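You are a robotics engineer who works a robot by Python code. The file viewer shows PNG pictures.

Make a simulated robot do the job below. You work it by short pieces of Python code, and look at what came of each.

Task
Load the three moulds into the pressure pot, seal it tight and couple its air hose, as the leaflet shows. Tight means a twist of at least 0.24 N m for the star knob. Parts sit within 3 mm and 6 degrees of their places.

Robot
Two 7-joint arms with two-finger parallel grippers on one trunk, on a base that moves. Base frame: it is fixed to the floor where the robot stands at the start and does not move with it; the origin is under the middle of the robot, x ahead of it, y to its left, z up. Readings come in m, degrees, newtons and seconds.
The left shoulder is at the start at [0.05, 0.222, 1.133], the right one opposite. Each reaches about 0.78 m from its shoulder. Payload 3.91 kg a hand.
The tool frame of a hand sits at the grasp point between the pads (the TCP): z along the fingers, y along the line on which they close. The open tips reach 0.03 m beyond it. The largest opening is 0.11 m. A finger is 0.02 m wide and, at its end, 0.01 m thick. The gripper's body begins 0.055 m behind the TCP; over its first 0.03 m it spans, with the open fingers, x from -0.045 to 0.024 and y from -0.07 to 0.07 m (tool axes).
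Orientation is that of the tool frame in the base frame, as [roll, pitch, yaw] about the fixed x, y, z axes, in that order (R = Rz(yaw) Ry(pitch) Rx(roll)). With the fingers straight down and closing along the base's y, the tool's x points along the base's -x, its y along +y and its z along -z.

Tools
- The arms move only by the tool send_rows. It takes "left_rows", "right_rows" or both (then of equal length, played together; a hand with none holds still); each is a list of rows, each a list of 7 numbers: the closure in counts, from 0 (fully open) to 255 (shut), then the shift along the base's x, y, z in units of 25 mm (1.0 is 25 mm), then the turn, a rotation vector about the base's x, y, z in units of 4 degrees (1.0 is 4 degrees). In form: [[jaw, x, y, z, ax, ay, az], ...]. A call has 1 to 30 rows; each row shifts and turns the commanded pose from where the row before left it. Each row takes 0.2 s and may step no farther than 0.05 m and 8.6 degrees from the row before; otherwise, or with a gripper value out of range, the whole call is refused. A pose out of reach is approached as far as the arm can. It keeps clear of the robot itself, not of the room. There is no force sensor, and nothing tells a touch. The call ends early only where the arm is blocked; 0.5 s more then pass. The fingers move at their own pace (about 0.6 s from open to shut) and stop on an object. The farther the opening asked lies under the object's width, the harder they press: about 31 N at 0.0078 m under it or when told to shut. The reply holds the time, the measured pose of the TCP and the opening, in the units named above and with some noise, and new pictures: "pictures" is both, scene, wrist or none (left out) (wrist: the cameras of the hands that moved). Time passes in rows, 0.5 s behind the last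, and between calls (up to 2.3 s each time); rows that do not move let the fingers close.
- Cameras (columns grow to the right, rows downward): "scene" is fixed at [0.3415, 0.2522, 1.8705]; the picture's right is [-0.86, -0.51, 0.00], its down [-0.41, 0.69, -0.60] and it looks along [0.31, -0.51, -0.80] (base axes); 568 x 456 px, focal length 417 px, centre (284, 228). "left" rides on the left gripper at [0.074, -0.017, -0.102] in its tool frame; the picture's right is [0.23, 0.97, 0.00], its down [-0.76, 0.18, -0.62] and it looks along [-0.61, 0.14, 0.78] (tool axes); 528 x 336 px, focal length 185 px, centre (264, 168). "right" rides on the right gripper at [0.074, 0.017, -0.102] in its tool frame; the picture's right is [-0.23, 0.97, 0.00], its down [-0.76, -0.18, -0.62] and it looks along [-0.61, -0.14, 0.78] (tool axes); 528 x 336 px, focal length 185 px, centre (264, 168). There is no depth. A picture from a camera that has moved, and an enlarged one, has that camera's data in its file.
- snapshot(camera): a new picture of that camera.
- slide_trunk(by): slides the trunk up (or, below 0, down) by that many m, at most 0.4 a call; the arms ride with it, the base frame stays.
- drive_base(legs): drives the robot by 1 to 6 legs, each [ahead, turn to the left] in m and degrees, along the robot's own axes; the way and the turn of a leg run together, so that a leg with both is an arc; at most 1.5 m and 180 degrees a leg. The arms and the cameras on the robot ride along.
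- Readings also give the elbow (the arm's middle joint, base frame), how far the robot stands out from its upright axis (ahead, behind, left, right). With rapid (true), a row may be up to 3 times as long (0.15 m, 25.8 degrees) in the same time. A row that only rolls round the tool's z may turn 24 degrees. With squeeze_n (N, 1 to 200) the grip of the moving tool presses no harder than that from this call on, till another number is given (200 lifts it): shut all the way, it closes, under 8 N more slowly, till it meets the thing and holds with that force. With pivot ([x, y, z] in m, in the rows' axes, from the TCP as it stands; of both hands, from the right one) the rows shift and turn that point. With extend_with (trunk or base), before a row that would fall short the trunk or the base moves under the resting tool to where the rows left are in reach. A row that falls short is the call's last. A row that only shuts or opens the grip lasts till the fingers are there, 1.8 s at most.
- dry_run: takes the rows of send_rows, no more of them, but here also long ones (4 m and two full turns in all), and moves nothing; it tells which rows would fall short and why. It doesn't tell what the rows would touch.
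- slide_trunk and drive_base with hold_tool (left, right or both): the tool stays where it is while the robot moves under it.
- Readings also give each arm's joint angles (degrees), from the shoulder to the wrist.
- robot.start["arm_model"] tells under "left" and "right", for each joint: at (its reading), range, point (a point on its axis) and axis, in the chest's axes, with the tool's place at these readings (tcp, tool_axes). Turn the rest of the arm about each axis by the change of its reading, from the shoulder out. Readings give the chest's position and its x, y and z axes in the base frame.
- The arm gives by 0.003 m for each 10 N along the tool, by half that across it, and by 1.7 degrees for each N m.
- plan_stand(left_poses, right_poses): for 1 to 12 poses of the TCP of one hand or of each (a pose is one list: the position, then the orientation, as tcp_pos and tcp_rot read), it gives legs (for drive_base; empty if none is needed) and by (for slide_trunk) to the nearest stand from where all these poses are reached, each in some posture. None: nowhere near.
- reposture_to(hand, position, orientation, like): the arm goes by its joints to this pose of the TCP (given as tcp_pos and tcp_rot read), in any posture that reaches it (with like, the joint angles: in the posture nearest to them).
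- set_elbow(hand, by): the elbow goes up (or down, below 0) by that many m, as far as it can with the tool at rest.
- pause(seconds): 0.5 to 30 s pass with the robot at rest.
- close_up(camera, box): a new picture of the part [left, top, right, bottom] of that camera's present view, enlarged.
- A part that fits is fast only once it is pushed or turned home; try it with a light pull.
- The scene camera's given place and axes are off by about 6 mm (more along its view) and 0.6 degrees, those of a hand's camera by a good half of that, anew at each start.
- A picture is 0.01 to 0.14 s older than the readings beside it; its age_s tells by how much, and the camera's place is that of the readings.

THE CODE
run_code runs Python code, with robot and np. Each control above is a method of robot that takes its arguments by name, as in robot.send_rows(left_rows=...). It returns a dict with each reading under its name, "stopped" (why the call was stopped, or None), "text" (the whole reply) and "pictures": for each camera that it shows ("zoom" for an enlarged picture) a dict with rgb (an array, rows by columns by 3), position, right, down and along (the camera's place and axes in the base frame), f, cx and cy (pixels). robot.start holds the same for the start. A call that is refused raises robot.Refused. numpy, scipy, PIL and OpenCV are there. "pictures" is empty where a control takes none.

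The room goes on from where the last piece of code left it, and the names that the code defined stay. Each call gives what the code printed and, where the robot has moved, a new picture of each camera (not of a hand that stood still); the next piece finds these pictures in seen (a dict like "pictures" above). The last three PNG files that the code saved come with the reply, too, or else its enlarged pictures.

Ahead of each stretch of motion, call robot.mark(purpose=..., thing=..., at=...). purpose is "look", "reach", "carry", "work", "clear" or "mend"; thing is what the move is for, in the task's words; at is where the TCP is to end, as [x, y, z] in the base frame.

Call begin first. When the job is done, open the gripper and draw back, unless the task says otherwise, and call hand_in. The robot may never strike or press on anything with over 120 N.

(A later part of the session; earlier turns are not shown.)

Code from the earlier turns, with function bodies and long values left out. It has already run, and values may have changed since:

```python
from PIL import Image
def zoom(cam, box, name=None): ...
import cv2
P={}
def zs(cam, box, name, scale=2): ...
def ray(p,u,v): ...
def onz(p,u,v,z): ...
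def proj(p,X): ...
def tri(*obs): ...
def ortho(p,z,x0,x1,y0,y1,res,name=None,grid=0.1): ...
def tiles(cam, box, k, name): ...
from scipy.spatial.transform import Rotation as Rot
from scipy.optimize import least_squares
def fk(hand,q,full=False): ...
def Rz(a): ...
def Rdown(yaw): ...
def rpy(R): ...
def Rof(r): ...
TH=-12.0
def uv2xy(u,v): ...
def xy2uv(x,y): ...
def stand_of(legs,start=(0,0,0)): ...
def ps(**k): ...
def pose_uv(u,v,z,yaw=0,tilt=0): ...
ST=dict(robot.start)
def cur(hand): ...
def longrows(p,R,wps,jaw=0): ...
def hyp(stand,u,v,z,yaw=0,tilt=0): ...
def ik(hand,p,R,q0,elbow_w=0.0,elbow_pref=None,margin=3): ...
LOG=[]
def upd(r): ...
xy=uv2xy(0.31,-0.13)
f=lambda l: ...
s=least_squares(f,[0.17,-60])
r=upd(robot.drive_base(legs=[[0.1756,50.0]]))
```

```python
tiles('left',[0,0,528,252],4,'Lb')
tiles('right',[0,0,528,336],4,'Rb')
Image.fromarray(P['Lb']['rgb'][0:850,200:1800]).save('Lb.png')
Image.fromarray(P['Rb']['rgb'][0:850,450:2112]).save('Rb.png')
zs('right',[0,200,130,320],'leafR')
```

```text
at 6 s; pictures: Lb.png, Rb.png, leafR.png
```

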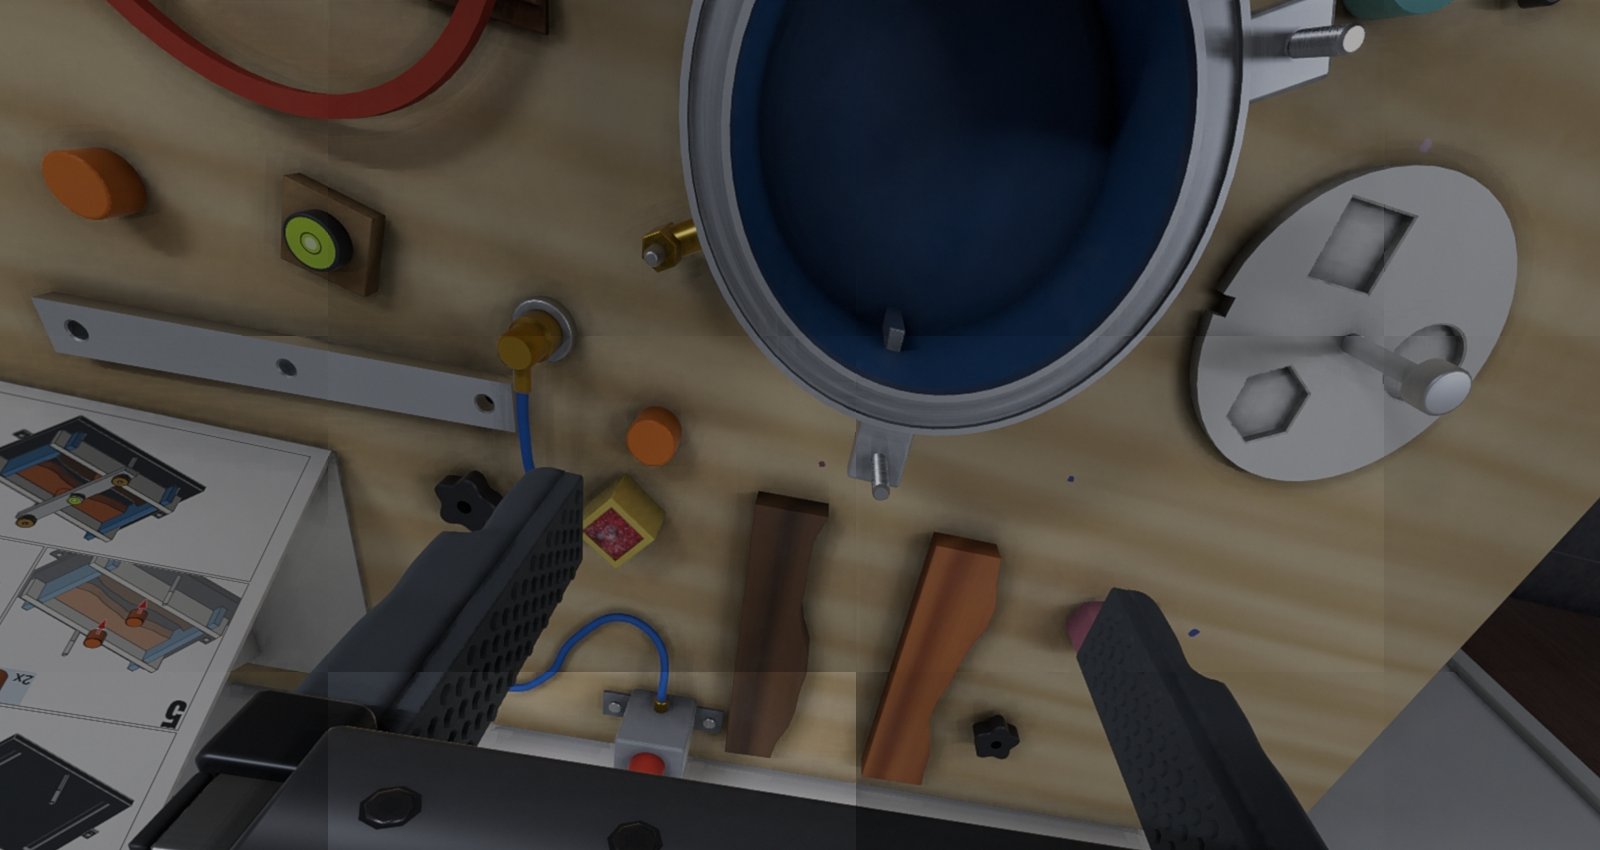

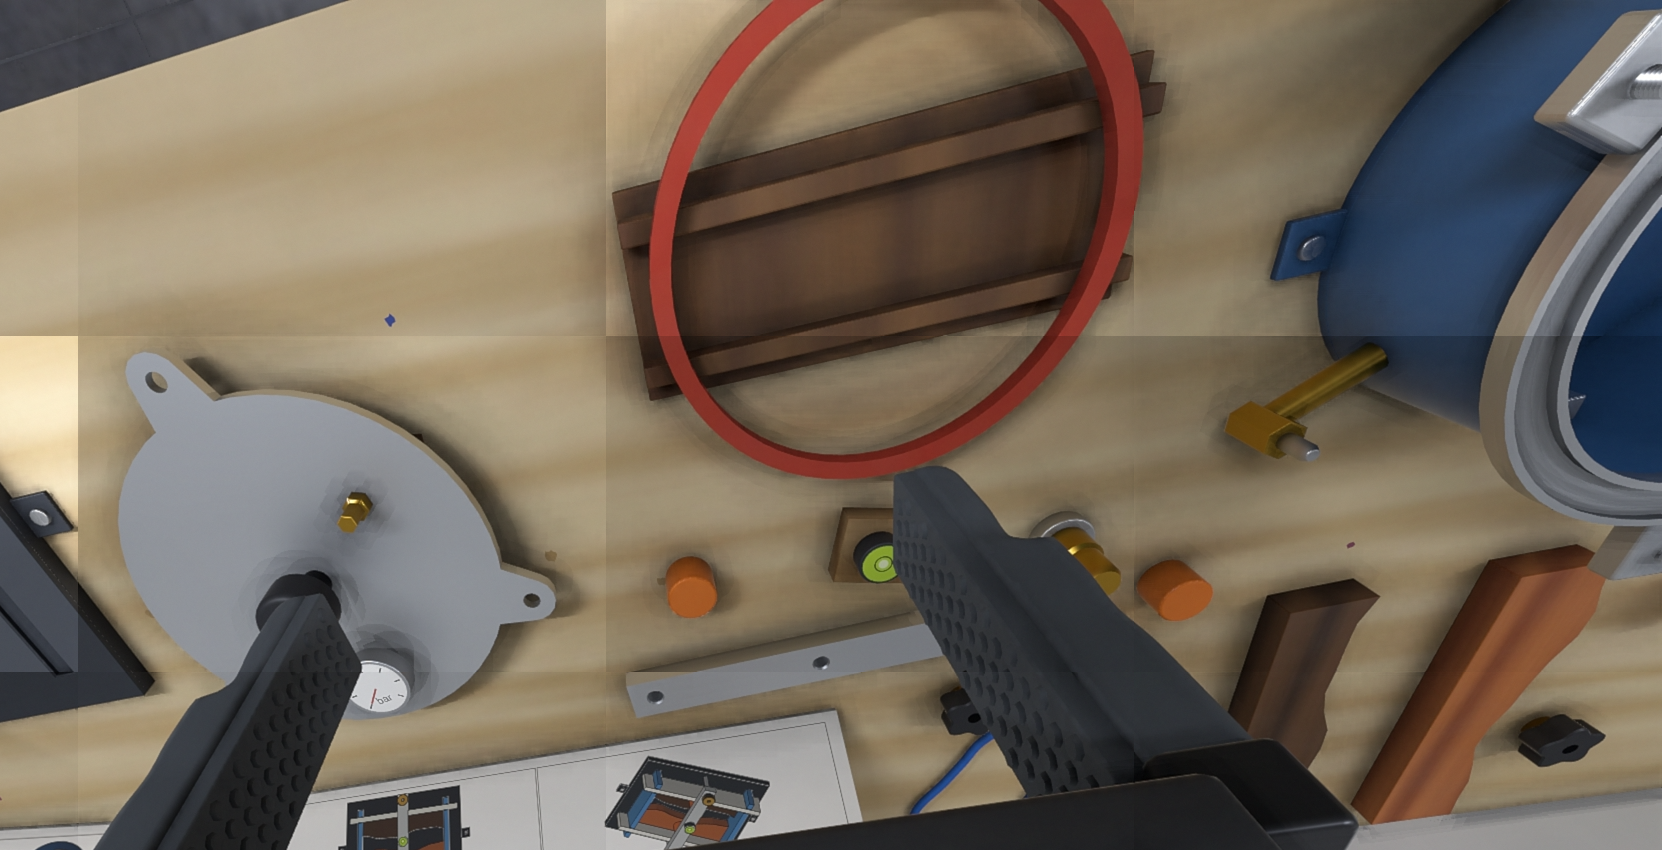

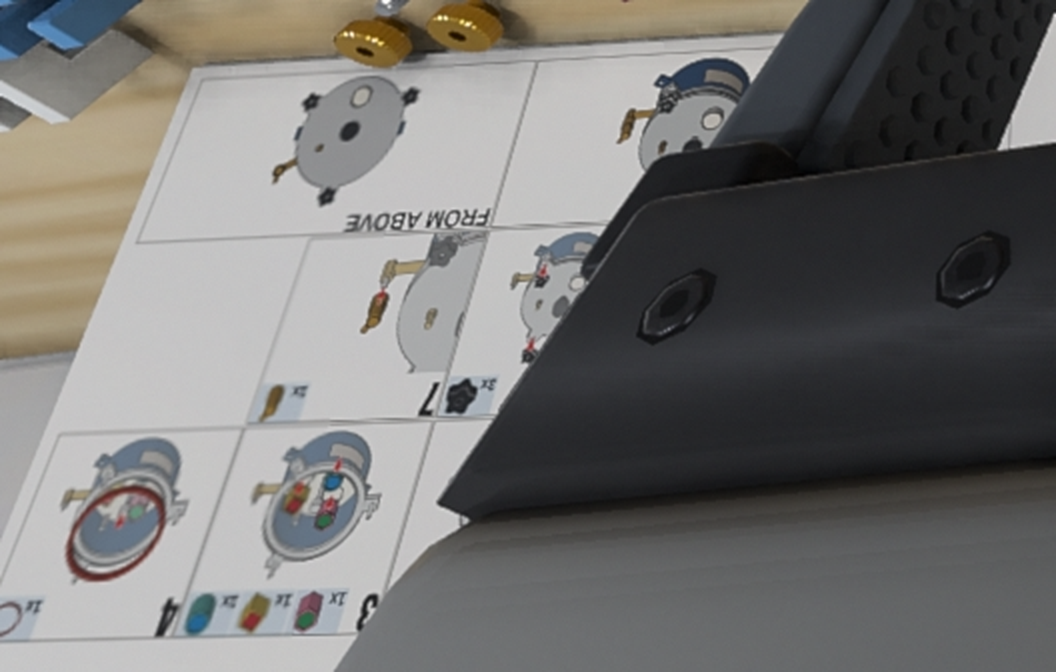

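```python
OBS={}   # name -> list of (img,u,v,sigma)
OFF={'Lb':(200,0),'Rb':(450,0),'La':(700,0),'S4':(400,500)}
def ob(name,*lst,s=1.2,off=True):
    for img,u,v in lst:
        o=OFF.get(img,(0,0)) if off else (0,0)
        OBS.setdefault(name,[]); OBS[name]=[x for x in OBS[name] if x[0]!=img]+[(img,u+o[0]+0.5,v+o[1]+0.5,s)]
ob('t_sp1',('p2',691,572),('L1',381,305),('Lb',1426,145))
ob('t_sp2',('p6',1017,840),('L1',27,550),('L2',943,520),('Lb',1071,479))
ob('t_sp3',('S4',112,749),('Lb',1193,633))
ob('t_sp4',('p4',681,891),('La',240,607),('Rb',390,320))
ob('t_sp5',('La',1069,470),('Lb',822,464),('Rb',1350,545))
ob('t_sp6',('p4',170,702),('La',396,700),('Rb',550,555))
ob('t_sp7',('L1',627,271),('S4',387,1165))
ob('h1',('p3',610,472),('La',766,637),('Lb',485,402))
ob('h2',('p3',862,242),('Lb',286,367),('Rb',821,663))
ob('h3',('p3',1098,28),('La',513,769),('Lb',77,330),('Rb',655,697))
ob('level',('p3',976,424),('Lb',311,243),('Rb',884,563))
ob('sF',('p1',233,120),('La',1362,484),('Lb',881,493))
ob('sR',('p1',917,257),('L2',190,186),('La',1036,271))
ob('sL',('p1',397,745),('Lb',1353,39))
ob('plug',('p1',644,123),('La',929,472),('Lb',651,258),('Rb',1311,454))
ob('coup',('p3',648,553),('La',822,596),('Lb',514,351))
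ob('lh1',('p4',176,590),('La',393,737),('Rb',531,600))
ob('lh2',('p4',944,607),('La',122,695),('Rb',156,382))
ob('kC',('p6',276,247),('Lb',996,744),('Rb',1571,749))
ob('kB',('p3',473,296),('La',781,708),('Lb',464,507),('Rb',973,716),('L2',205,454))
ob('kA',('p2',860,754),('L1',456,198))
ob('tq1',('p2',606,306),('L1',262,408),('Lb',1308,276))
ob('tq2',('p2',700,404),('L1',290,347),('Lb',1352,195))
ob('tq3',('p2',588,508),('L1',375,378),('Lb',1418,216))
ob('tq4',('p2',495,409),('L1',343,437),('Lb',1369,294))
ob('post',('p2',350,238),('Lb',1448,394))
ob('cyl',('p2',1003,488),('L1',265,186))
ob('boltR',('R1',719,375),('La',875,316),('Rb',1311,247))
ob('boltL',('p2',932,50),('L1',14,299),('L2',934,321))
ob('rk1',('p5',411,853),('R1',555,229),('La',668,271),('Rb',1154,50),s=2)
ob('valve',('p4',578,536),('Rb',347,523),s=1.5)
def posekey(n):
    p=P[n]
    return ('scene',) if p['cam']=='scene' else (p['cam'],)+tuple(np.round(p['position'],4))+tuple(np.round(p['along'],3))
CAL={'scene':np.zeros(6),'left':np.zeros(6),'right':np.zeros(6)}; VC={}
def corrected(n,c=None,vc=None):
    p=P[n] if isinstance(n,str) else n
    if c is None: c=CAL[p['cam']]
    if vc is None: vc=VC.get(posekey(n),np.zeros(6)) if isinstance(n,str) else np.zeros(6)
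    M=np.array([p['right'],p['down'],p['along']]).T
    U,_,Vt=np.linalg.svd(M); M=U@Vt
    pos=p['position']+M@c[:3]/1000+vc[:3]/1000
    M2=Rot.from_rotvec(np.radians(vc[3:])).as_matrix()@M@Rot.from_rotvec(np.radians(c[3:])).as_matrix()
    return dict(position=pos,right=M2[:,0],down=M2[:,1],along=M2[:,2],f=p['f'],cx=p['cx'],cy=p['cy'],rgb=p['rgb'],cam=p['cam'])
PT={}
def BA(extra=None,sp=0.5,sr=0.05,verbose=True):
    names=[n for n in OBS if len(set(posekey(o[0]) for o in OBS[n]))>=2 or n.startswith('t_')]
    imgs=sorted(set(o[0] for n in names for o in OBS[n]))
    keys=sorted(set(posekey(i) for i in imgs if P[i]['cam']!='scene'))
    cams=['scene','left','right']
    X0=[PT[n] if n in PT else tri(*[o[:3] for o in OBS[n]])[0] for n in names]
    x0=np.concatenate([np.concatenate([CAL[c] for c in cams]),np.concatenate([VC.get(k,np.zeros(6)) for k in keys]),np.array(X0).ravel()*1000])
    byimg={i:[(j,o) for j,n in enumerate(names) for o in OBS[n] if o[0]==i] for i in imgs}
    arr={i:(np.array([j for j,o in byimg[i]]),np.array([o[1:3] for j,o in byimg[i]]),np.array([o[3] for j,o in byimg[i]])) for i in imgs}
    pk={i:posekey(i) for i in imgs}
    ti=[j for j,n in enumerate(names) if n.startswith('t_')]
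    def unpack(x):
        C={c:x[6*i:6*i+6] for i,c in enumerate(cams)}
        V={k:x[18+6*i:24+6*i] for i,k in enumerate(keys)}
        return C,V,x[18+6*len(keys):].reshape(-1,3)/1000
    def res(x):
        C,V,X=unpack(x); r=[]
        for i in imgs:
            j,uv,s=arr[i]
            r.append(((proj(corrected(i,C[P[i]['cam']],V.get(pk[i],np.zeros(6))),X[j])-uv)/s[:,None]).ravel())
        r.append(C['scene']/np.array([5,5,9,.5,.5,.5]))
        for c in ('left','right'): r.append(C[c]/np.array([3,3,4,.3,.3,.3]))
        for k in keys: r.append(V[k]/np.array([sp]*3+[sr]*3))
        r.append((X[ti,2]-X[ti,2].mean())/0.0002)
        if extra: r.append(extra(C,V,dict(zip(names,X))))
        return np.concatenate(r)
    s=least_squares(res,x0,loss='soft_l1',f_scale=2.0)
    C,V,X=unpack(s.x); CAL.update(C); VC.update(V); PT.update(dict(zip(names,X)))
    sd=np.sqrt(np.diag(np.linalg.pinv(s.jac.T@s.jac)))
    if verbose:
        print('cost',s.cost,'n',len(s.fun))
        for i,c in enumerate(cams): print(c,C[c].round(2),'+-',sd[6*i:6*i+6].round(2))
        for k in keys: print(k[:4],V[k].round(2))
        for j,n in enumerate(names):
            e=[(o[0],round(float(np.linalg.norm(proj(corrected(o[0]),X[j])-o[1:3])),1)) for o in OBS[n]]
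            print(n,X[j],sd[18+6*len(keys)+3*j:][:3].round(1),[a for a in e if a[1]>2])
BA()
```

```text
cost 22.15269280507688 n 239
scene [ -0.33  -1.46 -12.28  -0.63   0.56   0.24] +- [2.33 2.58 2.75 0.1  0.11 0.1 ]
left [-1.07 -0.36 -5.77  0.19  0.18  0.04] +- [1.13 1.84 2.57 0.1  0.09 0.09]
right [-1.18 -1.99  5.03  0.22 -0.1  -0.11] +- [1.56 2.05 2.75 0.17 0.14 0.11]
('left', np.float64(0.369), np.float64(0.0609), np.float64(1.2394)) [ 0.13 -0.12 -0.17  0.    0.01  0.01]
('left', np.float64(0.3727), np.float64(-0.3823), np.float64(1.2403)) [-0.04  0.07  0.07  0.01  0.   -0.01]
('left', np.float64(0.6529), np.float64(-0.2073), np.float64(1.2389)) [-0.08  0.1   0.16 -0.01 -0.01 -0.  ]
('right', np.float64(0.2516), np.float64(-0.2854), np.float64(1.1856)) [-0.12 -0.02 -0.16 -0.    0.02 -0.  ]
('right', np.float64(0.4646), np.float64(-0.5213), np.float64(1.1842)) [ 0.11 -0.04  0.07 -0.   -0.01  0.  ]
t_sp1 [0.6682 0.073  0.7989] [1.6 1.4 3.2] []
t_sp2 [ 0.8435 -0.0671  0.7989] [1.9 1.6 3.2] []
t_sp3 [0.9615 0.0468 0.7989] [2.3 1.9 3.2] []
t_sp4 [ 0.5011 -0.654   0.7989] [1.5 1.7 3.2] []
t_sp5 [ 0.8361 -0.2251  0.7989] [1.9 1.6 3.2] []
t_sp6 [ 0.6458 -0.6444  0.7989] [1.8 1.8 3.2] []
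t_sp7 [0.6301 0.1659 0.7989] [1.7 1.5 3.2] []
h1 [ 0.7963 -0.4182  0.8129] [1.9 1.7 3.5] []
h2 [ 0.7785 -0.5227  0.8131] [1.9 1.8 3.4] []
h3 [ 0.7607 -0.6273  0.8127] [2.  1.9 3.4] []
level [ 0.7149 -0.4738  0.8261] [1.7 1.6 3.3] []
sF [ 0.7875 -0.1941  0.9439] [1.8 1.4 3.1] []
sR [ 0.591  -0.2562  0.9437] [1.5 1.2 3.1] []
sL [ 0.6357 -0.0546  0.9439] [1.5 1.3 3. ] []
plug [ 0.712  -0.2983  0.8647] [1.6 1.4 3.2] []
coup [ 0.7571 -0.3763  0.8521] [1.8 1.6 3.3] [('La', 2.3)]
lh1 [ 0.6547 -0.6596  0.8243] [1.9 2.  3.5] []
lh2 [ 0.4745 -0.7606  0.8232] [1.7 3.2 4.4] []
kC [ 1.0546 -0.0897  0.8225] [2.4 1.9 3.4] []
kB [ 0.8573 -0.4454  0.8214] [2.  1.7 3.3] []
kA [0.6003 0.0911 0.822 ] [1.6 1.4 3.5] []
tq1 [0.7243 0.0315 0.81  ] [1.7 1.5 3.3] []
tq2 [0.6883 0.0396 0.8103] [1.6 1.4 3.3] []
tq3 [0.6963 0.0755 0.8113] [1.6 1.5 3.2] []
tq4 [0.7323 0.0674 0.8101] [1.7 1.5 3.3] []
post [0.7565 0.0675 0.8968] [1.7 1.5 3.2] []
cyl [0.6029 0.0239 0.8363] [1.6 1.3 3.5] []
boltR [ 0.6492 -0.2665  0.8069] [1.6 1.5 3.3] []
boltL [ 0.6931 -0.0703  0.807 ] [1.7 1.4 3.5] []
rk1 [ 0.5464 -0.327   0.8028] [1.4 1.3 3.2] [('La', 2.2)]
valve [ 0.5642 -0.7108  0.8482] [1.8 2.8 4.2] []
at 6 s; pictures: none, as the robot has not moved
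```

```python
def toolproj(hand,img,Xt,pose=None):
    p,R=pose if pose else cur(hand)
    return proj(corrected(img),np.asarray(Xt)@R.T+p)
def draw(img,pts,name,box=None,scale=1,lines=None,col=(0,255,0)):
    im=P[img]['rgb'] if isinstance(img,str) else img['rgb']
    x0,y0,x1,y1=box if box else (0,0,im.shape[1],im.shape[0])
    im=cv2.resize(np.ascontiguousarray(im[y0:y1,x0:x1]),None,fx=scale,fy=scale,interpolation=cv2.INTER_CUBIC)
    for u,v in np.asarray(pts).reshape(-1,2):
        if abs(u)<1e4 and abs(v)<1e4: cv2.circle(im,(int(round(((u-x0)*scale-.5)*16)),int(round(((v-y0)*scale-.5)*16))),24,col,-1,cv2.LINE_AA,4)
    if name: Image.fromarray(im).save(name+'.png')
    return im
def gam(im,g=0.6): return (255*(im/255.)**g).astype(np.uint8)
ims=[]
for hand in ('left','right'):
    row=[]
    for k,b in enumerate([[130,105,218,190],[305,105,393,190]]):
        if (hand=='left')==(k==1): b=[b[0],135,b[2],220]
        n='F'+hand[0]+str(k); zs(hand,b,n)
        w=ST[hand+'_grip_width']/2
        X=[[x,s*(w+d),z] for x in(-.01,.01) for s in(-1,1) for d,z in((0,.03),(.01,.03),(0,.02),(0,.01),(0,0))]
        q=dict(P[n]); q['rgb']=gam(q['rgb'])
        row.append(draw(q,toolproj(hand,n,X),None)[:,130:930])
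    Image.fromarray(np.hstack(row)).save('fing_'+hand+'.png')
```

```text
at 6 s; pictures: Fr0.png, Fr1.png, fing_right.png
```

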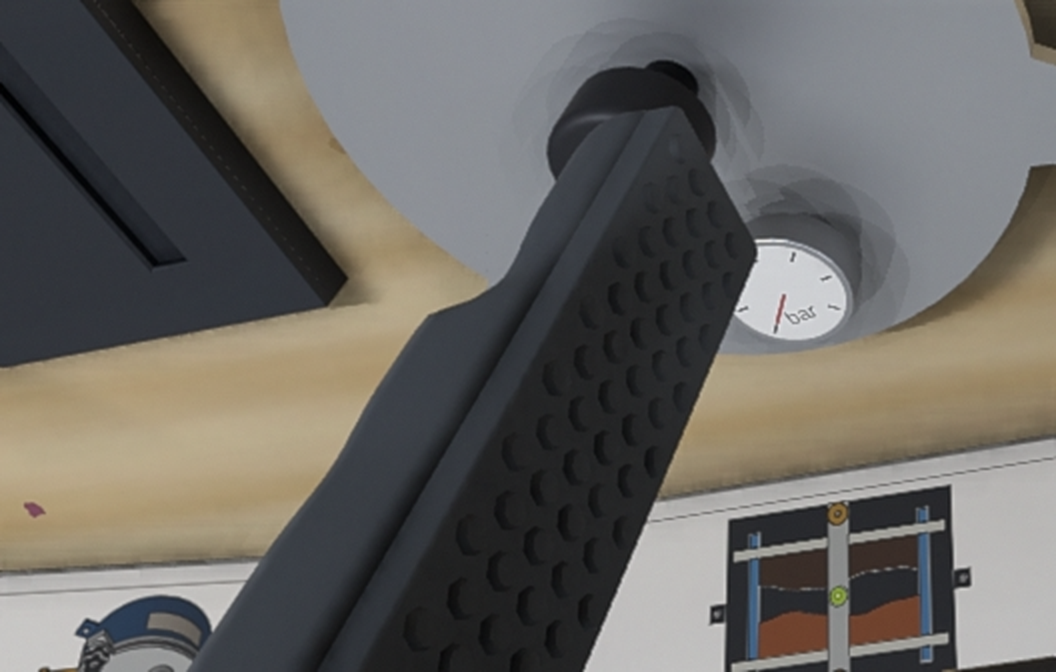

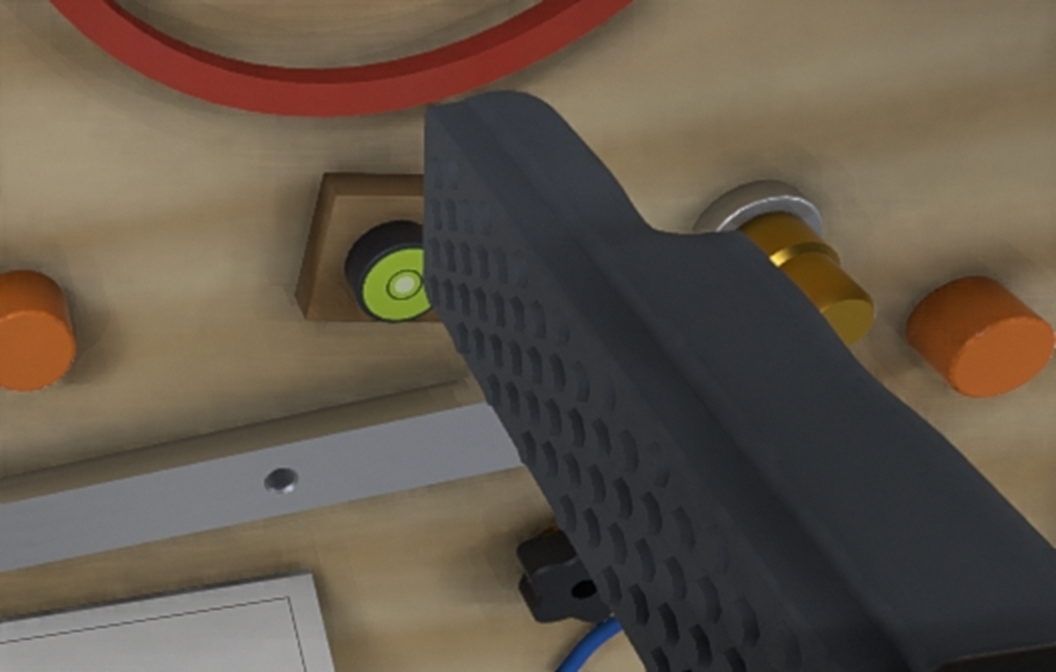

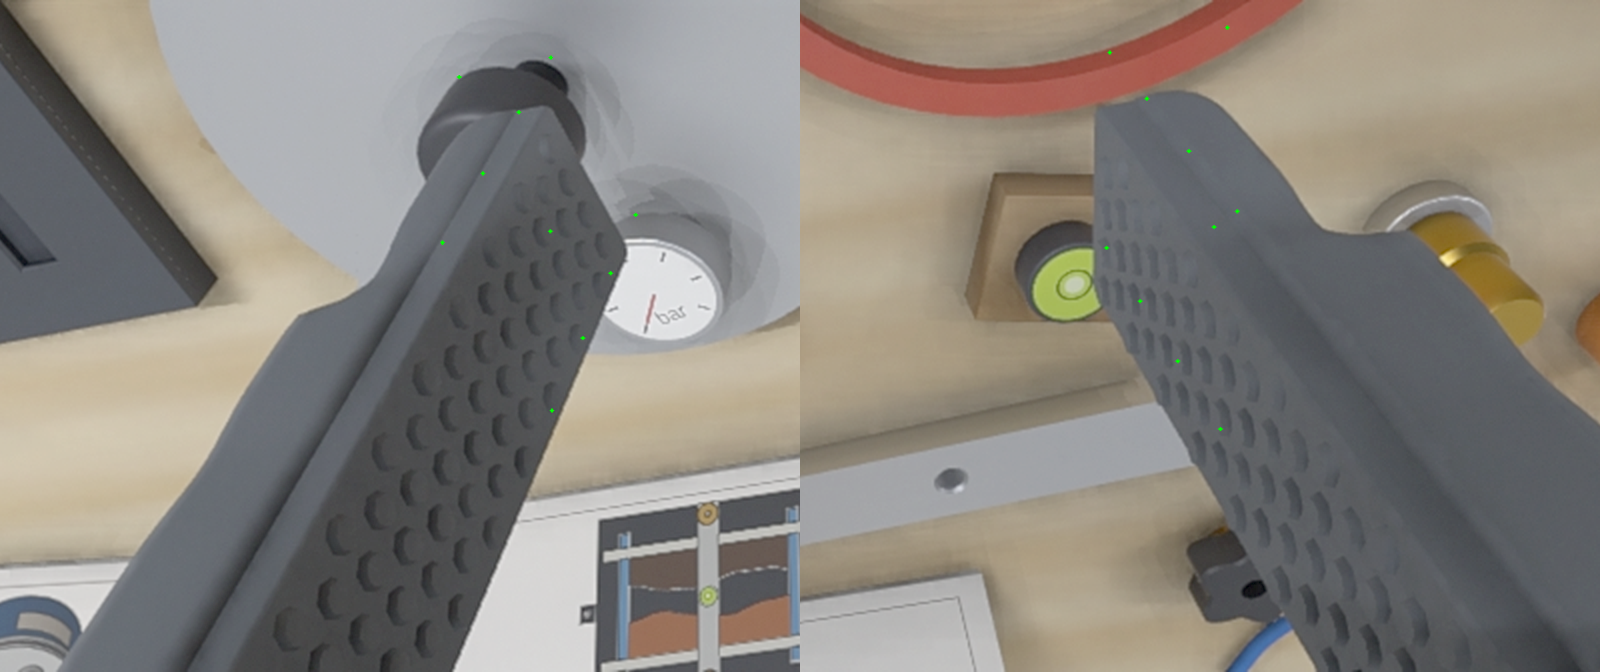

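View /workdir/runs/start0/fing_left.png

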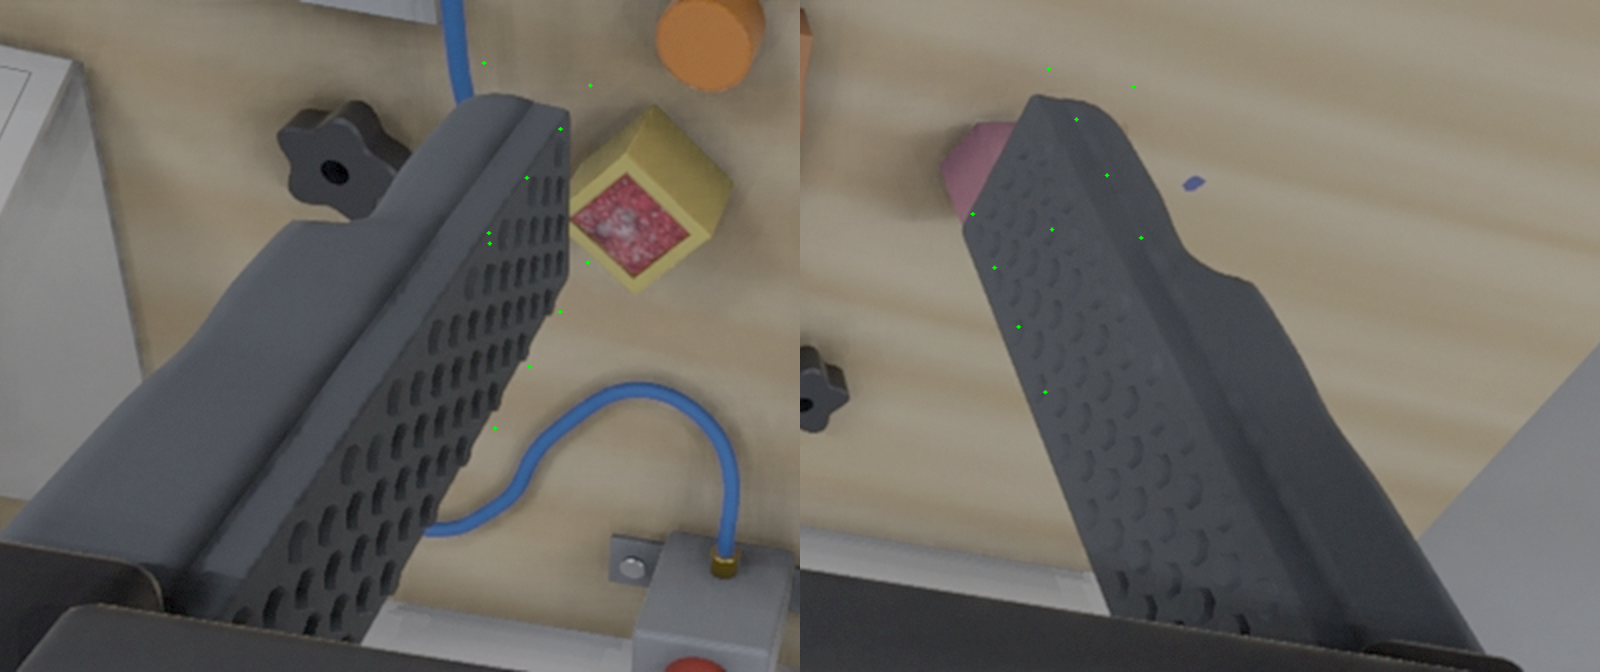

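```python
SCR={'Lb':[(147,202),(208,210),(335,229),(381,234)],'Rb':[(121,254),(173,247),(326,229),(400,219)]}
rows=[]
for k,l in SCR.items():
    row=[]
    for u,v in l:
        c=P[k]['rgb'][v*4-50:v*4+50,u*4-50:u*4+50]
        c=cv2.resize(gam(c,0.45),None,fx=4,fy=4,interpolation=cv2.INTER_CUBIC); cv2.drawMarker(c,(200,200),(255,0,0),0,10,1); row.append(c)
    rows.append(np.hstack(row))
Image.fromarray(np.vstack(rows)).save('scr.png')
```

```text
at 6 s; pictures: scr.png
```

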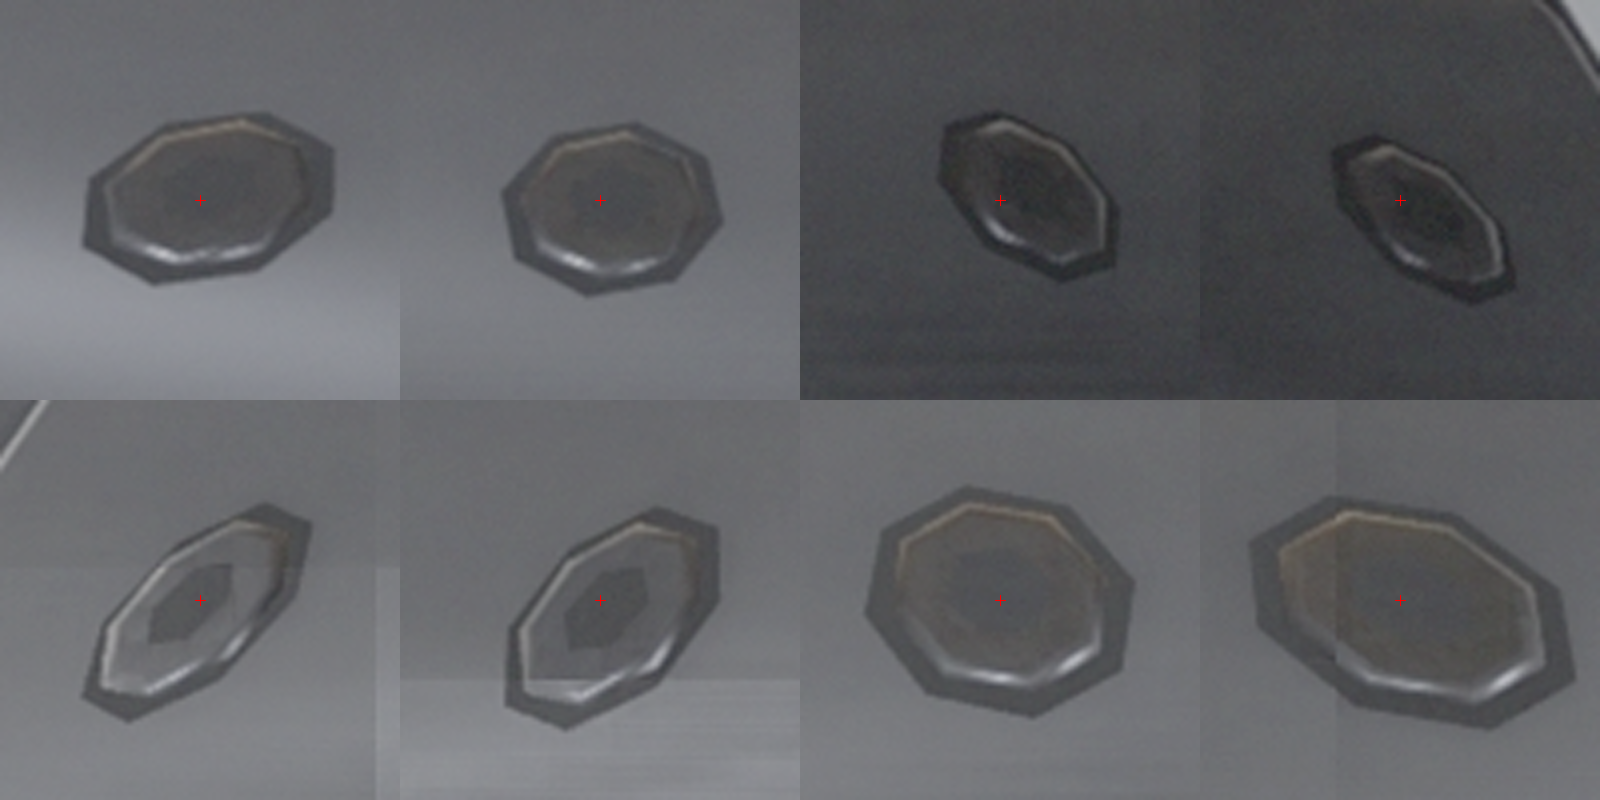

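```python
MOUNT={}
def Mof(p):
    M=np.array([p['right'],p['down'],p['along']]).T; U,_,Vt=np.linalg.svd(M); return U@Vt
sts=[robot.start,LOG[0],LOG[1]]
for hand,ims in (('left',['L0','La','Lb']),('right',['R0',None,'Rb'])):
    T=[];Q=[]
    for s_,i in zip(sts,ims):
        if i is None: continue
        R=Rof(s_[hand+'_tcp_rot']); T.append(R.T@(P[i]['position']-np.array(s_[hand+'_tcp_pos']))); Q.append(R.T@Mof(P[i]))
    print(hand,np.array(T),[Rot.from_matrix(q).as_euler('xyz',degrees=True) for q in Q])
    MOUNT[hand]=(np.mean(T,0),Rot.from_matrix(np.array(Q)).mean().as_matrix())
print(repr(ST['left_tcp_rot']),repr(ST['left_tcp_pos']))
```

```text
left [[ 0.0741 -0.0168 -0.1036]
 [ 0.0733 -0.0152 -0.1027]
 [ 0.0732 -0.0173 -0.1024]] [array([-38.5127,   0.0378,  76.9598]), array([-38.4469,   0.0449,  76.863 ]), array([-38.5141,   0.0225,  76.9283])]
right [[ 0.0742  0.0175 -0.1032]
 [ 0.0717  0.0179 -0.1015]] [array([-38.6805,   0.1558, 103.1705]), array([-38.7139,  -0.0224, 103.099 ])]
[-180.0, 0.1, 167.8] [0.7283, -0.2059, 1.1366]
at 6 s; pictures: none, as the robot has not moved
```

```python
MOUNT={'left':(np.array([0.0738,-0.017,-0.1023]),Rot.from_euler('xyz',[-38.6,0,76.95],degrees=True).as_matrix()),
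       'right':(np.array([0.0738,0.017,-0.1023]),Rot.from_euler('xyz',[-38.6,0,103.05],degrees=True).as_matrix())}
def toolpose(p):
    if isinstance(p,str): p=P[p]
    t,Q=MOUNT[p['cam']]; R=Mof(p)@Q.T
    return p['position']-R@t, R
TOBS=[] # (img,u,v,sigma,kind,args)
for img,u,v,sx,sy in [('Fr0',680,106,1,-1),('Fr0',757,254,-1,-1),('Fr1',427,107,1,1),('Fr1',425,286,-1,1),('Fl0',698,112,1,-1),('Fl0',698,275,-1,-1),('Fl1',364,96,1,1),('Fl1',293,230,-1,1)]:
    TOBS.append((img,u+.5,v+.5,3,'tip',(sx,sy,0.11)))
cen={'Lb':[(209.5,198),(213,208),(229,196),(224,219)],'Rb':[(197,211),(212,218),(201,200),(213,212)]}
for k in cen:
    for i,((u,v),(a,b)) in enumerate(zip(SCR[k],cen[k])):
        TOBS.append((k,u*4-50+(a+.5)/4,v*4-50+(b+.5)/4,1.0,'screw',([-1,-1,1,1][i],[0,1,1,0][i])))
G0=np.array([9.5,0,28.5,0, 24,0.1*300,-55,15,-55, 0.]); GS=np.array([1.5,0.7,2.0,0.4, 5,30,30,30,30,0.3]); G=G0.copy()
def toolpt(g,kind,a,hand):
    dy=g[9]*(1 if hand=='left' else -1)
    if kind=='tip': return np.array([g[3]+a[0]*g[0],dy+a[1]*(a[2]*500+g[1]),g[2]])/1000
    return np.array([g[4],dy+a[0]*g[5+2*a[1]],g[6+2*a[1]]])/1000
def BA(sp=0.25,sr=0.03,verbose=1,only=None):
    global G
    names=[n for n in OBS if len(set(posekey(o[0]) for o in OBS[n]))>=2 or n.startswith('t_')]
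    imgs=sorted(set(o[0] for n in names for o in OBS[n]))
    keys=sorted(set(posekey(i) for i in imgs if P[i]['cam']!='scene'))
    cams=['scene','left','right']; ng=len(G); o0=18+ng
    X0=[PT[n] if n in PT else (tri(*[(corrected(o[0]),o[1],o[2]) for o in OBS[n]])[0] if len(OBS[n])>1 else onz(corrected(OBS[n][0][0]),*OBS[n][0][1:3],0.8)) for n in names]
    x0=np.concatenate([np.concatenate([CAL[c] for c in cams]),G,np.concatenate([VC.get(k,np.zeros(6)) for k in keys]),np.array(X0).ravel()*1000])
    byimg={i:[(j,o) for j,n in enumerate(names) for o in OBS[n] if o[0]==i] for i in imgs}
    arr={i:(np.array([j for j,o in byimg[i]]),np.array([o[1:3] for j,o in byimg[i]]),np.array([o[3] for j,o in byimg[i]])) for i in imgs}
    pk={i:posekey(i) for i in imgs}
    ti=[j for j,n in enumerate(names) if n.startswith('t_')]
    tp={o[0]:toolpose(o[0]) for o in TOBS}
    def unpack(x):
        C={c:x[6*i:6*i+6] for i,c in enumerate(cams)}
        V={k:x[o0+6*i:o0+6+6*i] for i,k in enumerate(keys)}
        return C,x[18:o0],V,x[o0+6*len(keys):].reshape(-1,3)/1000
    def tres(C,g):
        cc={i:corrected(i,C[P[i]['cam']],np.zeros(6)) for i in tp}
        return np.array([(proj(cc[i],tp[i][0]+tp[i][1]@toolpt(g,k,a,P[i]['cam']))-(u,v))/s for i,u,v,s,k,a in TOBS])
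    def res(x):
        C,g,V,X=unpack(x); r=[]
        for i in imgs:
            j,uv,s=arr[i]
            r.append(((proj(corrected(i,C[P[i]['cam']],V.get(pk[i],np.zeros(6))),X[j])-uv)/s[:,None]).ravel())
        r.append(C['scene']/np.array([5,5,9,.5,.5,.5]))
        for c in ('left','right'): r.append(C[c]/np.array([3,3,4,.3,.3,.3]))
        for k in keys: r.append(V[k]/np.array([sp]*3+[sr]*3))
        r.append((X[ti,2]-X[ti,2].mean())/0.0002)
        r.append((g-G0)/GS); r.append(tres(C,g).ravel())
        return np.concatenate(r)
    s=least_squares(res,x0,loss='soft_l1',f_scale=2.0,max_nfev=25)
    C,G,V,X=unpack(s.x); CAL.update(C); VC.update(V); PT.update(dict(zip(names,X)))
    sd=np.sqrt(np.diag(np.linalg.pinv(s.jac.T@s.jac)))
    print('cost',s.cost,'n',len(s.fun),'table',X[ti,2].mean())
    for i,c in enumerate(cams): print(c,C[c].round(2),'+-',sd[6*i:6*i+6].round(2))
    print('G',G.round(2),sd[18:o0].round(2)); print('tool res',np.linalg.norm(tres(C,G),axis=1).round(1))
    if verbose:
        for k in keys: print(k[0],np.array(k[1:4]),V[k].round(2))
        for j,n in enumerate(names):
            e=[(o[0],round(float(np.linalg.norm(proj(corrected(o[0]),X[j])-o[1:3])),1)) for o in OBS[n]]
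            if only is None or n in only or max(a[1] for a in e)>3: print(n,X[j],sd[o0+6*len(keys)+3*j:][:3].round(1),[a for a in e if a[1]>2])
BA()
```

```text
cost 28.716639032170328 n 281 table 0.7984002882453535
scene [  0.74  -0.53 -12.24  -0.66   0.48   0.19] +- [1.91 2.17 1.75 0.09 0.08 0.06]
left [ 0.27 -0.96 -5.53  0.22  0.22 -0.03] +- [0.31 1.08 1.74 0.08 0.05 0.04]
right [ 0.83 -3.92  5.61  0.1  -0.11 -0.12] +- [0.33 1.08 1.68 0.09 0.07 0.05]
G [  9.3   -0.33  27.84  -0.08  22.77  44.72 -64.21  24.53 -64.2   -0.  ] [0.15 0.49 1.67 0.38 0.59 0.5  1.77 0.28 1.77 0.24]
tool res [0.7 1.4 0.9 0.6 0.3 0.5 0.6 0.3 0.2 0.2 0.1 0.3 0.1 0.3 0.1 0.2]
left [0.369  0.0609 1.2394] [ 0.1  -0.09 -0.04 -0.   -0.    0.  ]
left [ 0.3727 -0.3823  1.2403] [-0.14  0.05 -0.08  0.01  0.02 -0.  ]
left [ 0.6529 -0.2073  1.2389] [ 0.06  0.11  0.03  0.01 -0.01 -0.  ]
right [ 0.2516 -0.2854  1.1856] [-0.05 -0.06 -0.06 -0.01  0.01 -0.01]
right [ 0.4646 -0.5213  1.1842] [ 0.03 -0.01  0.14 -0.   -0.01  0.01]
t_sp1 [0.6674 0.0744 0.7984] [0.9 0.5 2.2] []
t_sp2 [ 0.8429 -0.0654  0.7984] [1.1 0.5 2.2] []
t_sp3 [0.9607 0.0486 0.7984] [1.4 0.9 2.2] []
t_sp4 [ 0.5013 -0.6521  0.7984] [0.7 0.8 2.2] []
t_sp5 [ 0.8357 -0.2236  0.7984] [1.1 0.6 2.2] []
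t_sp6 [ 0.6459 -0.6424  0.7984] [0.9 0.8 2.2] []
t_sp7 [0.6292 0.1672 0.7984] [1.  0.7 2.2] []
h1 [ 0.7961 -0.4164  0.8124] [1.1 0.9 2.5] []
h2 [ 0.7783 -0.5208  0.8126] [1.1 0.9 2.4] []
h3 [ 0.7606 -0.6252  0.8123] [1.1 1.  2.4] []
level [ 0.7147 -0.472   0.8257] [0.9 0.7 2.3] []
sF [ 0.7871 -0.1926  0.9433] [1.  0.5 2.2] []
sR [ 0.5907 -0.2549  0.9433] [0.9 0.4 2.1] []
sL [ 0.6351 -0.0533  0.9433] [0.8 0.5 2.1] []
plug [ 0.7117 -0.2968  0.864 ] [0.9 0.5 2.1] []
coup [ 0.7569 -0.3745  0.8516] [1.  0.7 2.4] [('La', 2.2)]
lh1 [ 0.6547 -0.6574  0.8241] [1.  1.2 2.6] []
lh2 [ 0.4747 -0.7568  0.8247] [0.8 2.5 3.5] []
kC [ 1.0543 -0.0879  0.8215] [1.4 0.7 2.4] []
kB [ 0.857  -0.4434  0.8209] [1.1 0.7 2.3] []
kA [0.5995 0.0924 0.8215] [1.  0.6 2.6] []
tq1 [0.7236 0.033  0.8095] [0.9 0.6 2.2] []
tq2 [0.6876 0.041  0.8098] [0.9 0.5 2.2] []
tq3 [0.6955 0.077  0.8107] [0.9 0.6 2.2] []
tq4 [0.7315 0.0688 0.8095] [1.  0.6 2.2] []
post [0.7557 0.0689 0.8963] [1.  0.6 2.2] []
cyl [0.6022 0.0253 0.8358] [1.  0.6 2.6] []
boltR [ 0.6495 -0.2648  0.8058] [1.  0.7 2.3] []
boltL [ 0.6925 -0.0689  0.8064] [1.1 0.7 2.6] []
rk1 [ 0.5463 -0.3255  0.8022] [0.8 0.5 2.2] [('La', 2.5), ('Rb', 2.4)]
valve [ 0.5642 -0.7079  0.8486] [1.1 2.3 3.4] []
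at 6 s; pictures: none, as the robot has not moved
```

```python
from scipy.ndimage import map_coordinates, gaussian_filter
_SM={}
def smooth(n,s=1.0):
    if (n,s) not in _SM:
        if len(_SM)>12: _SM.clear()
        im=np.sqrt(P[n]['rgb'].astype(np.float32)/255)*255
        _SM[(n,s)]=cv2.GaussianBlur(im,(0,0),s)
    return _SM[(n,s)]
def edgesearch(n,uv,nr,w,pol=0,thr=1.5):
    im=smooth(n); ts=np.arange(-w-1,w+1.01,0.5)
    pts=uv[:,None,:]+ts[None,:,None]*nr[:,None,:]-0.5
    val=cv2.remap(im,pts[...,0].astype(np.float32),pts[...,1].astype(np.float32),cv2.INTER_LINEAR,borderMode=cv2.BORDER_REPLICATE)
    g=(val[:,2:]-val[:,:-2]); t=ts[1:-1]
    if isinstance(pol,(list,tuple,np.ndarray)): m=g@np.array(pol)/np.linalg.norm(pol)
    else: m=np.linalg.norm(g,axis=2)/np.sqrt(3) if pol==0 else pol*g.mean(2)
    i=np.argmax(m[:,1:-1]*(1-0.3*(t[1:-1]/w)**2),1)+1; k=np.arange(len(uv))
    a,b,c=m[k,i-1],m[k,i],m[k,i+1]; d=np.clip(0.5*(a-c)/np.minimum(a-2*b+c,-1e-6),-1,1)
    H,W=im.shape[:2]
    ok=(b>thr)&(b>=a)&(b>=c)&(uv[:,0]>3)&(uv[:,0]<W-3)&(uv[:,1]>3)&(uv[:,1]<H-3)
    return uv+(t[i]+0.5*d)[:,None]*nr, ok
def circ(c,r,z,a0=0,a1=360,n=120):
    a=np.radians(np.linspace(a0,a1,n,endpoint=False))
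    X=np.stack([c[0]+r*np.cos(a),c[1]+r*np.sin(a),np.full(n,z)],1); T=np.stack([-np.sin(a),np.cos(a),0*a],1)
    return X,T
def poly(V,n=12,closed=True,trim=0.12):
    V=np.array(V); X=[];T=[]
    for i in range(len(V) if closed else len(V)-1):
        a,b=V[i],V[(i+1)%len(V)]; s=np.linspace(trim,1-trim,n)[:,None]; X.append(a+s*(b-a)); T.append(np.tile((b-a)/np.linalg.norm(b-a),(n,1)))
    return np.vstack(X),np.vstack(T)
def ngon(c,rin,z,k,ang):  # ang: direction of a face normal
    a=np.radians(ang+180/k+np.arange(k)*360/k); R=rin/np.cos(np.pi/k)
    return np.stack([c[0]+R*np.cos(a),c[1]+R*np.sin(a),np.full(k,z)],1)
def cat(*l): return np.vstack([a[0] for a in l]),np.vstack([a[1] for a in l])
def efit(model,x0,imgs,ws=(8,5,3,2),prior=None,pol=0,free=None,thr=1.5,show=True,scale=None):
    """model(x,img)->(X,T). CCW tangent; the normal points outward."""
    x=np.array(x0,float); cams={i:corrected(i) for i in imgs}; free=list(range(len(x))) if free is None else free
    def full(y): z=x.copy(); z[free]=y; return z
    for w in ws:
        D={}
        for i in imgs:
            X,T=model(x,i); uv=proj(cams[i],X); t=proj(cams[i],X+T*1e-4)-uv; t/=np.linalg.norm(t,axis=1)[:,None]
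            nr=np.stack([-t[:,1],t[:,0]],1)
            e,ok=edgesearch(i,uv,nr,w,pol,thr); D[i]=(e,nr,ok)
        def res(y):
            z=full(y); r=[((proj(cams[i],model(z,i)[0])-D[i][0])*D[i][1]).sum(1)[D[i][2]] for i in imgs]
            if prior is not None: r.append(((z-np.array(x0))/np.array(prior))[free])
            return np.concatenate(r)
        s=least_squares(res,x[free],loss='cauchy',f_scale=max(0.6,w/4),x_scale='jac',diff_step=None); x=full(s.x)
    if show:
        for i in imgs:
            r=((proj(cams[i],model(x,i)[0])-D[i][0])*D[i][1]).sum(1)[D[i][2]]
            print('  ',i,'n',len(r),'/',len(D[i][2]),'inl',(abs(r)<1).sum(),'med',np.median(abs(r)).round(2) if len(r) else None)
    efit.D=D
    return x
def overlay(model,x,imgs,name,pad=30,size=760,g=0.7):
    out=[]
    for i in imgs:
        uv=proj(corrected(i),model(x,i)[0]); H,W=P[i]['rgb'].shape[:2]
        b=[int(max(0,uv[:,0].min()-pad)),int(max(0,uv[:,1].min()-pad)),int(min(W,uv[:,0].max()+pad)),int(min(H,uv[:,1].max()+pad))]
        sc=size/max(b[2]-b[0],b[3]-b[1]); q=dict(rgb=gam(P[i]['rgb'],g)); im=draw(q,uv,None,b,sc)
        c=np.zeros((size+2,size+2,3),np.uint8); c[:im.shape[0],:im.shape[1]]=im; out.append(c)
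    while len(out)>2 and len(out)%2: out.append(out[0]*0)
    im=np.hstack(out) if len(out)<=2 else np.vstack([np.hstack(out[k:k+2]) for k in range(0,len(out),2)])
    Image.fromarray(im).save(name+'.png')
def ortho2(n,z,c,half,res=0.00025,name=None,grid=0.01,g=0.7,ang=0):
    p=corrected(n); s=np.arange(-half,half,res)+res/2
    A,B=np.meshgrid(-s,-s,indexing='ij'); W=np.stack([A,B,0*A],-1)@Rz(ang).T+[c[0],c[1],z]
    uv=proj(p,W).astype(np.float32)-0.5
    im=gam(cv2.remap(p['rgb'],uv[...,0],uv[...,1],cv2.INTER_CUBIC),g)
    if grid:
        m=int(half/grid)
        for i in range(-m,m+1):
            for j in range(-m,m+1):
                cv2.drawMarker(im,(int(round((half+i*grid)/res-.5)),int(round((half+j*grid)/res-.5))),(255,0,0) if i==j==0 else (0,255,0),0,9 if i==j==0 else 3,1)
    if name: Image.fromarray(im).save(name+'.png')
    return im
Image.fromarray(np.hstack([ortho2(n,0.8098,PT['post'],0.09,ang=TH) for n in ('p2','L1')])).save('o1.png')
pc=(PT['sF']+PT['sR']+PT['sL'])/3; print(pc,[np.linalg.norm((PT[s]-pc)[:2]) for s in('sF','sR','sL')],[np.degrees(np.arctan2(*(PT[s]-pc)[1::-1])) for s in('sF','sR','sL','plug')])
Image.fromarray(np.hstack([ortho2(n,0.915,pc,0.14,res=0.00035,ang=TH) for n in ('p1b','Lb')])).save('o2.png')
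```

```text
[ 0.671  -0.1669  0.9433] [np.float64(0.11893145127721234), np.float64(0.1190697782973166), np.float64(0.11914490746587042)] [np.float64(-12.467416252772903), np.float64(-132.38721267748983), np.float64(107.51510055261687), np.float64(-72.57638090131785)]
at 6 s; pictures: o1.png, o2.png
```

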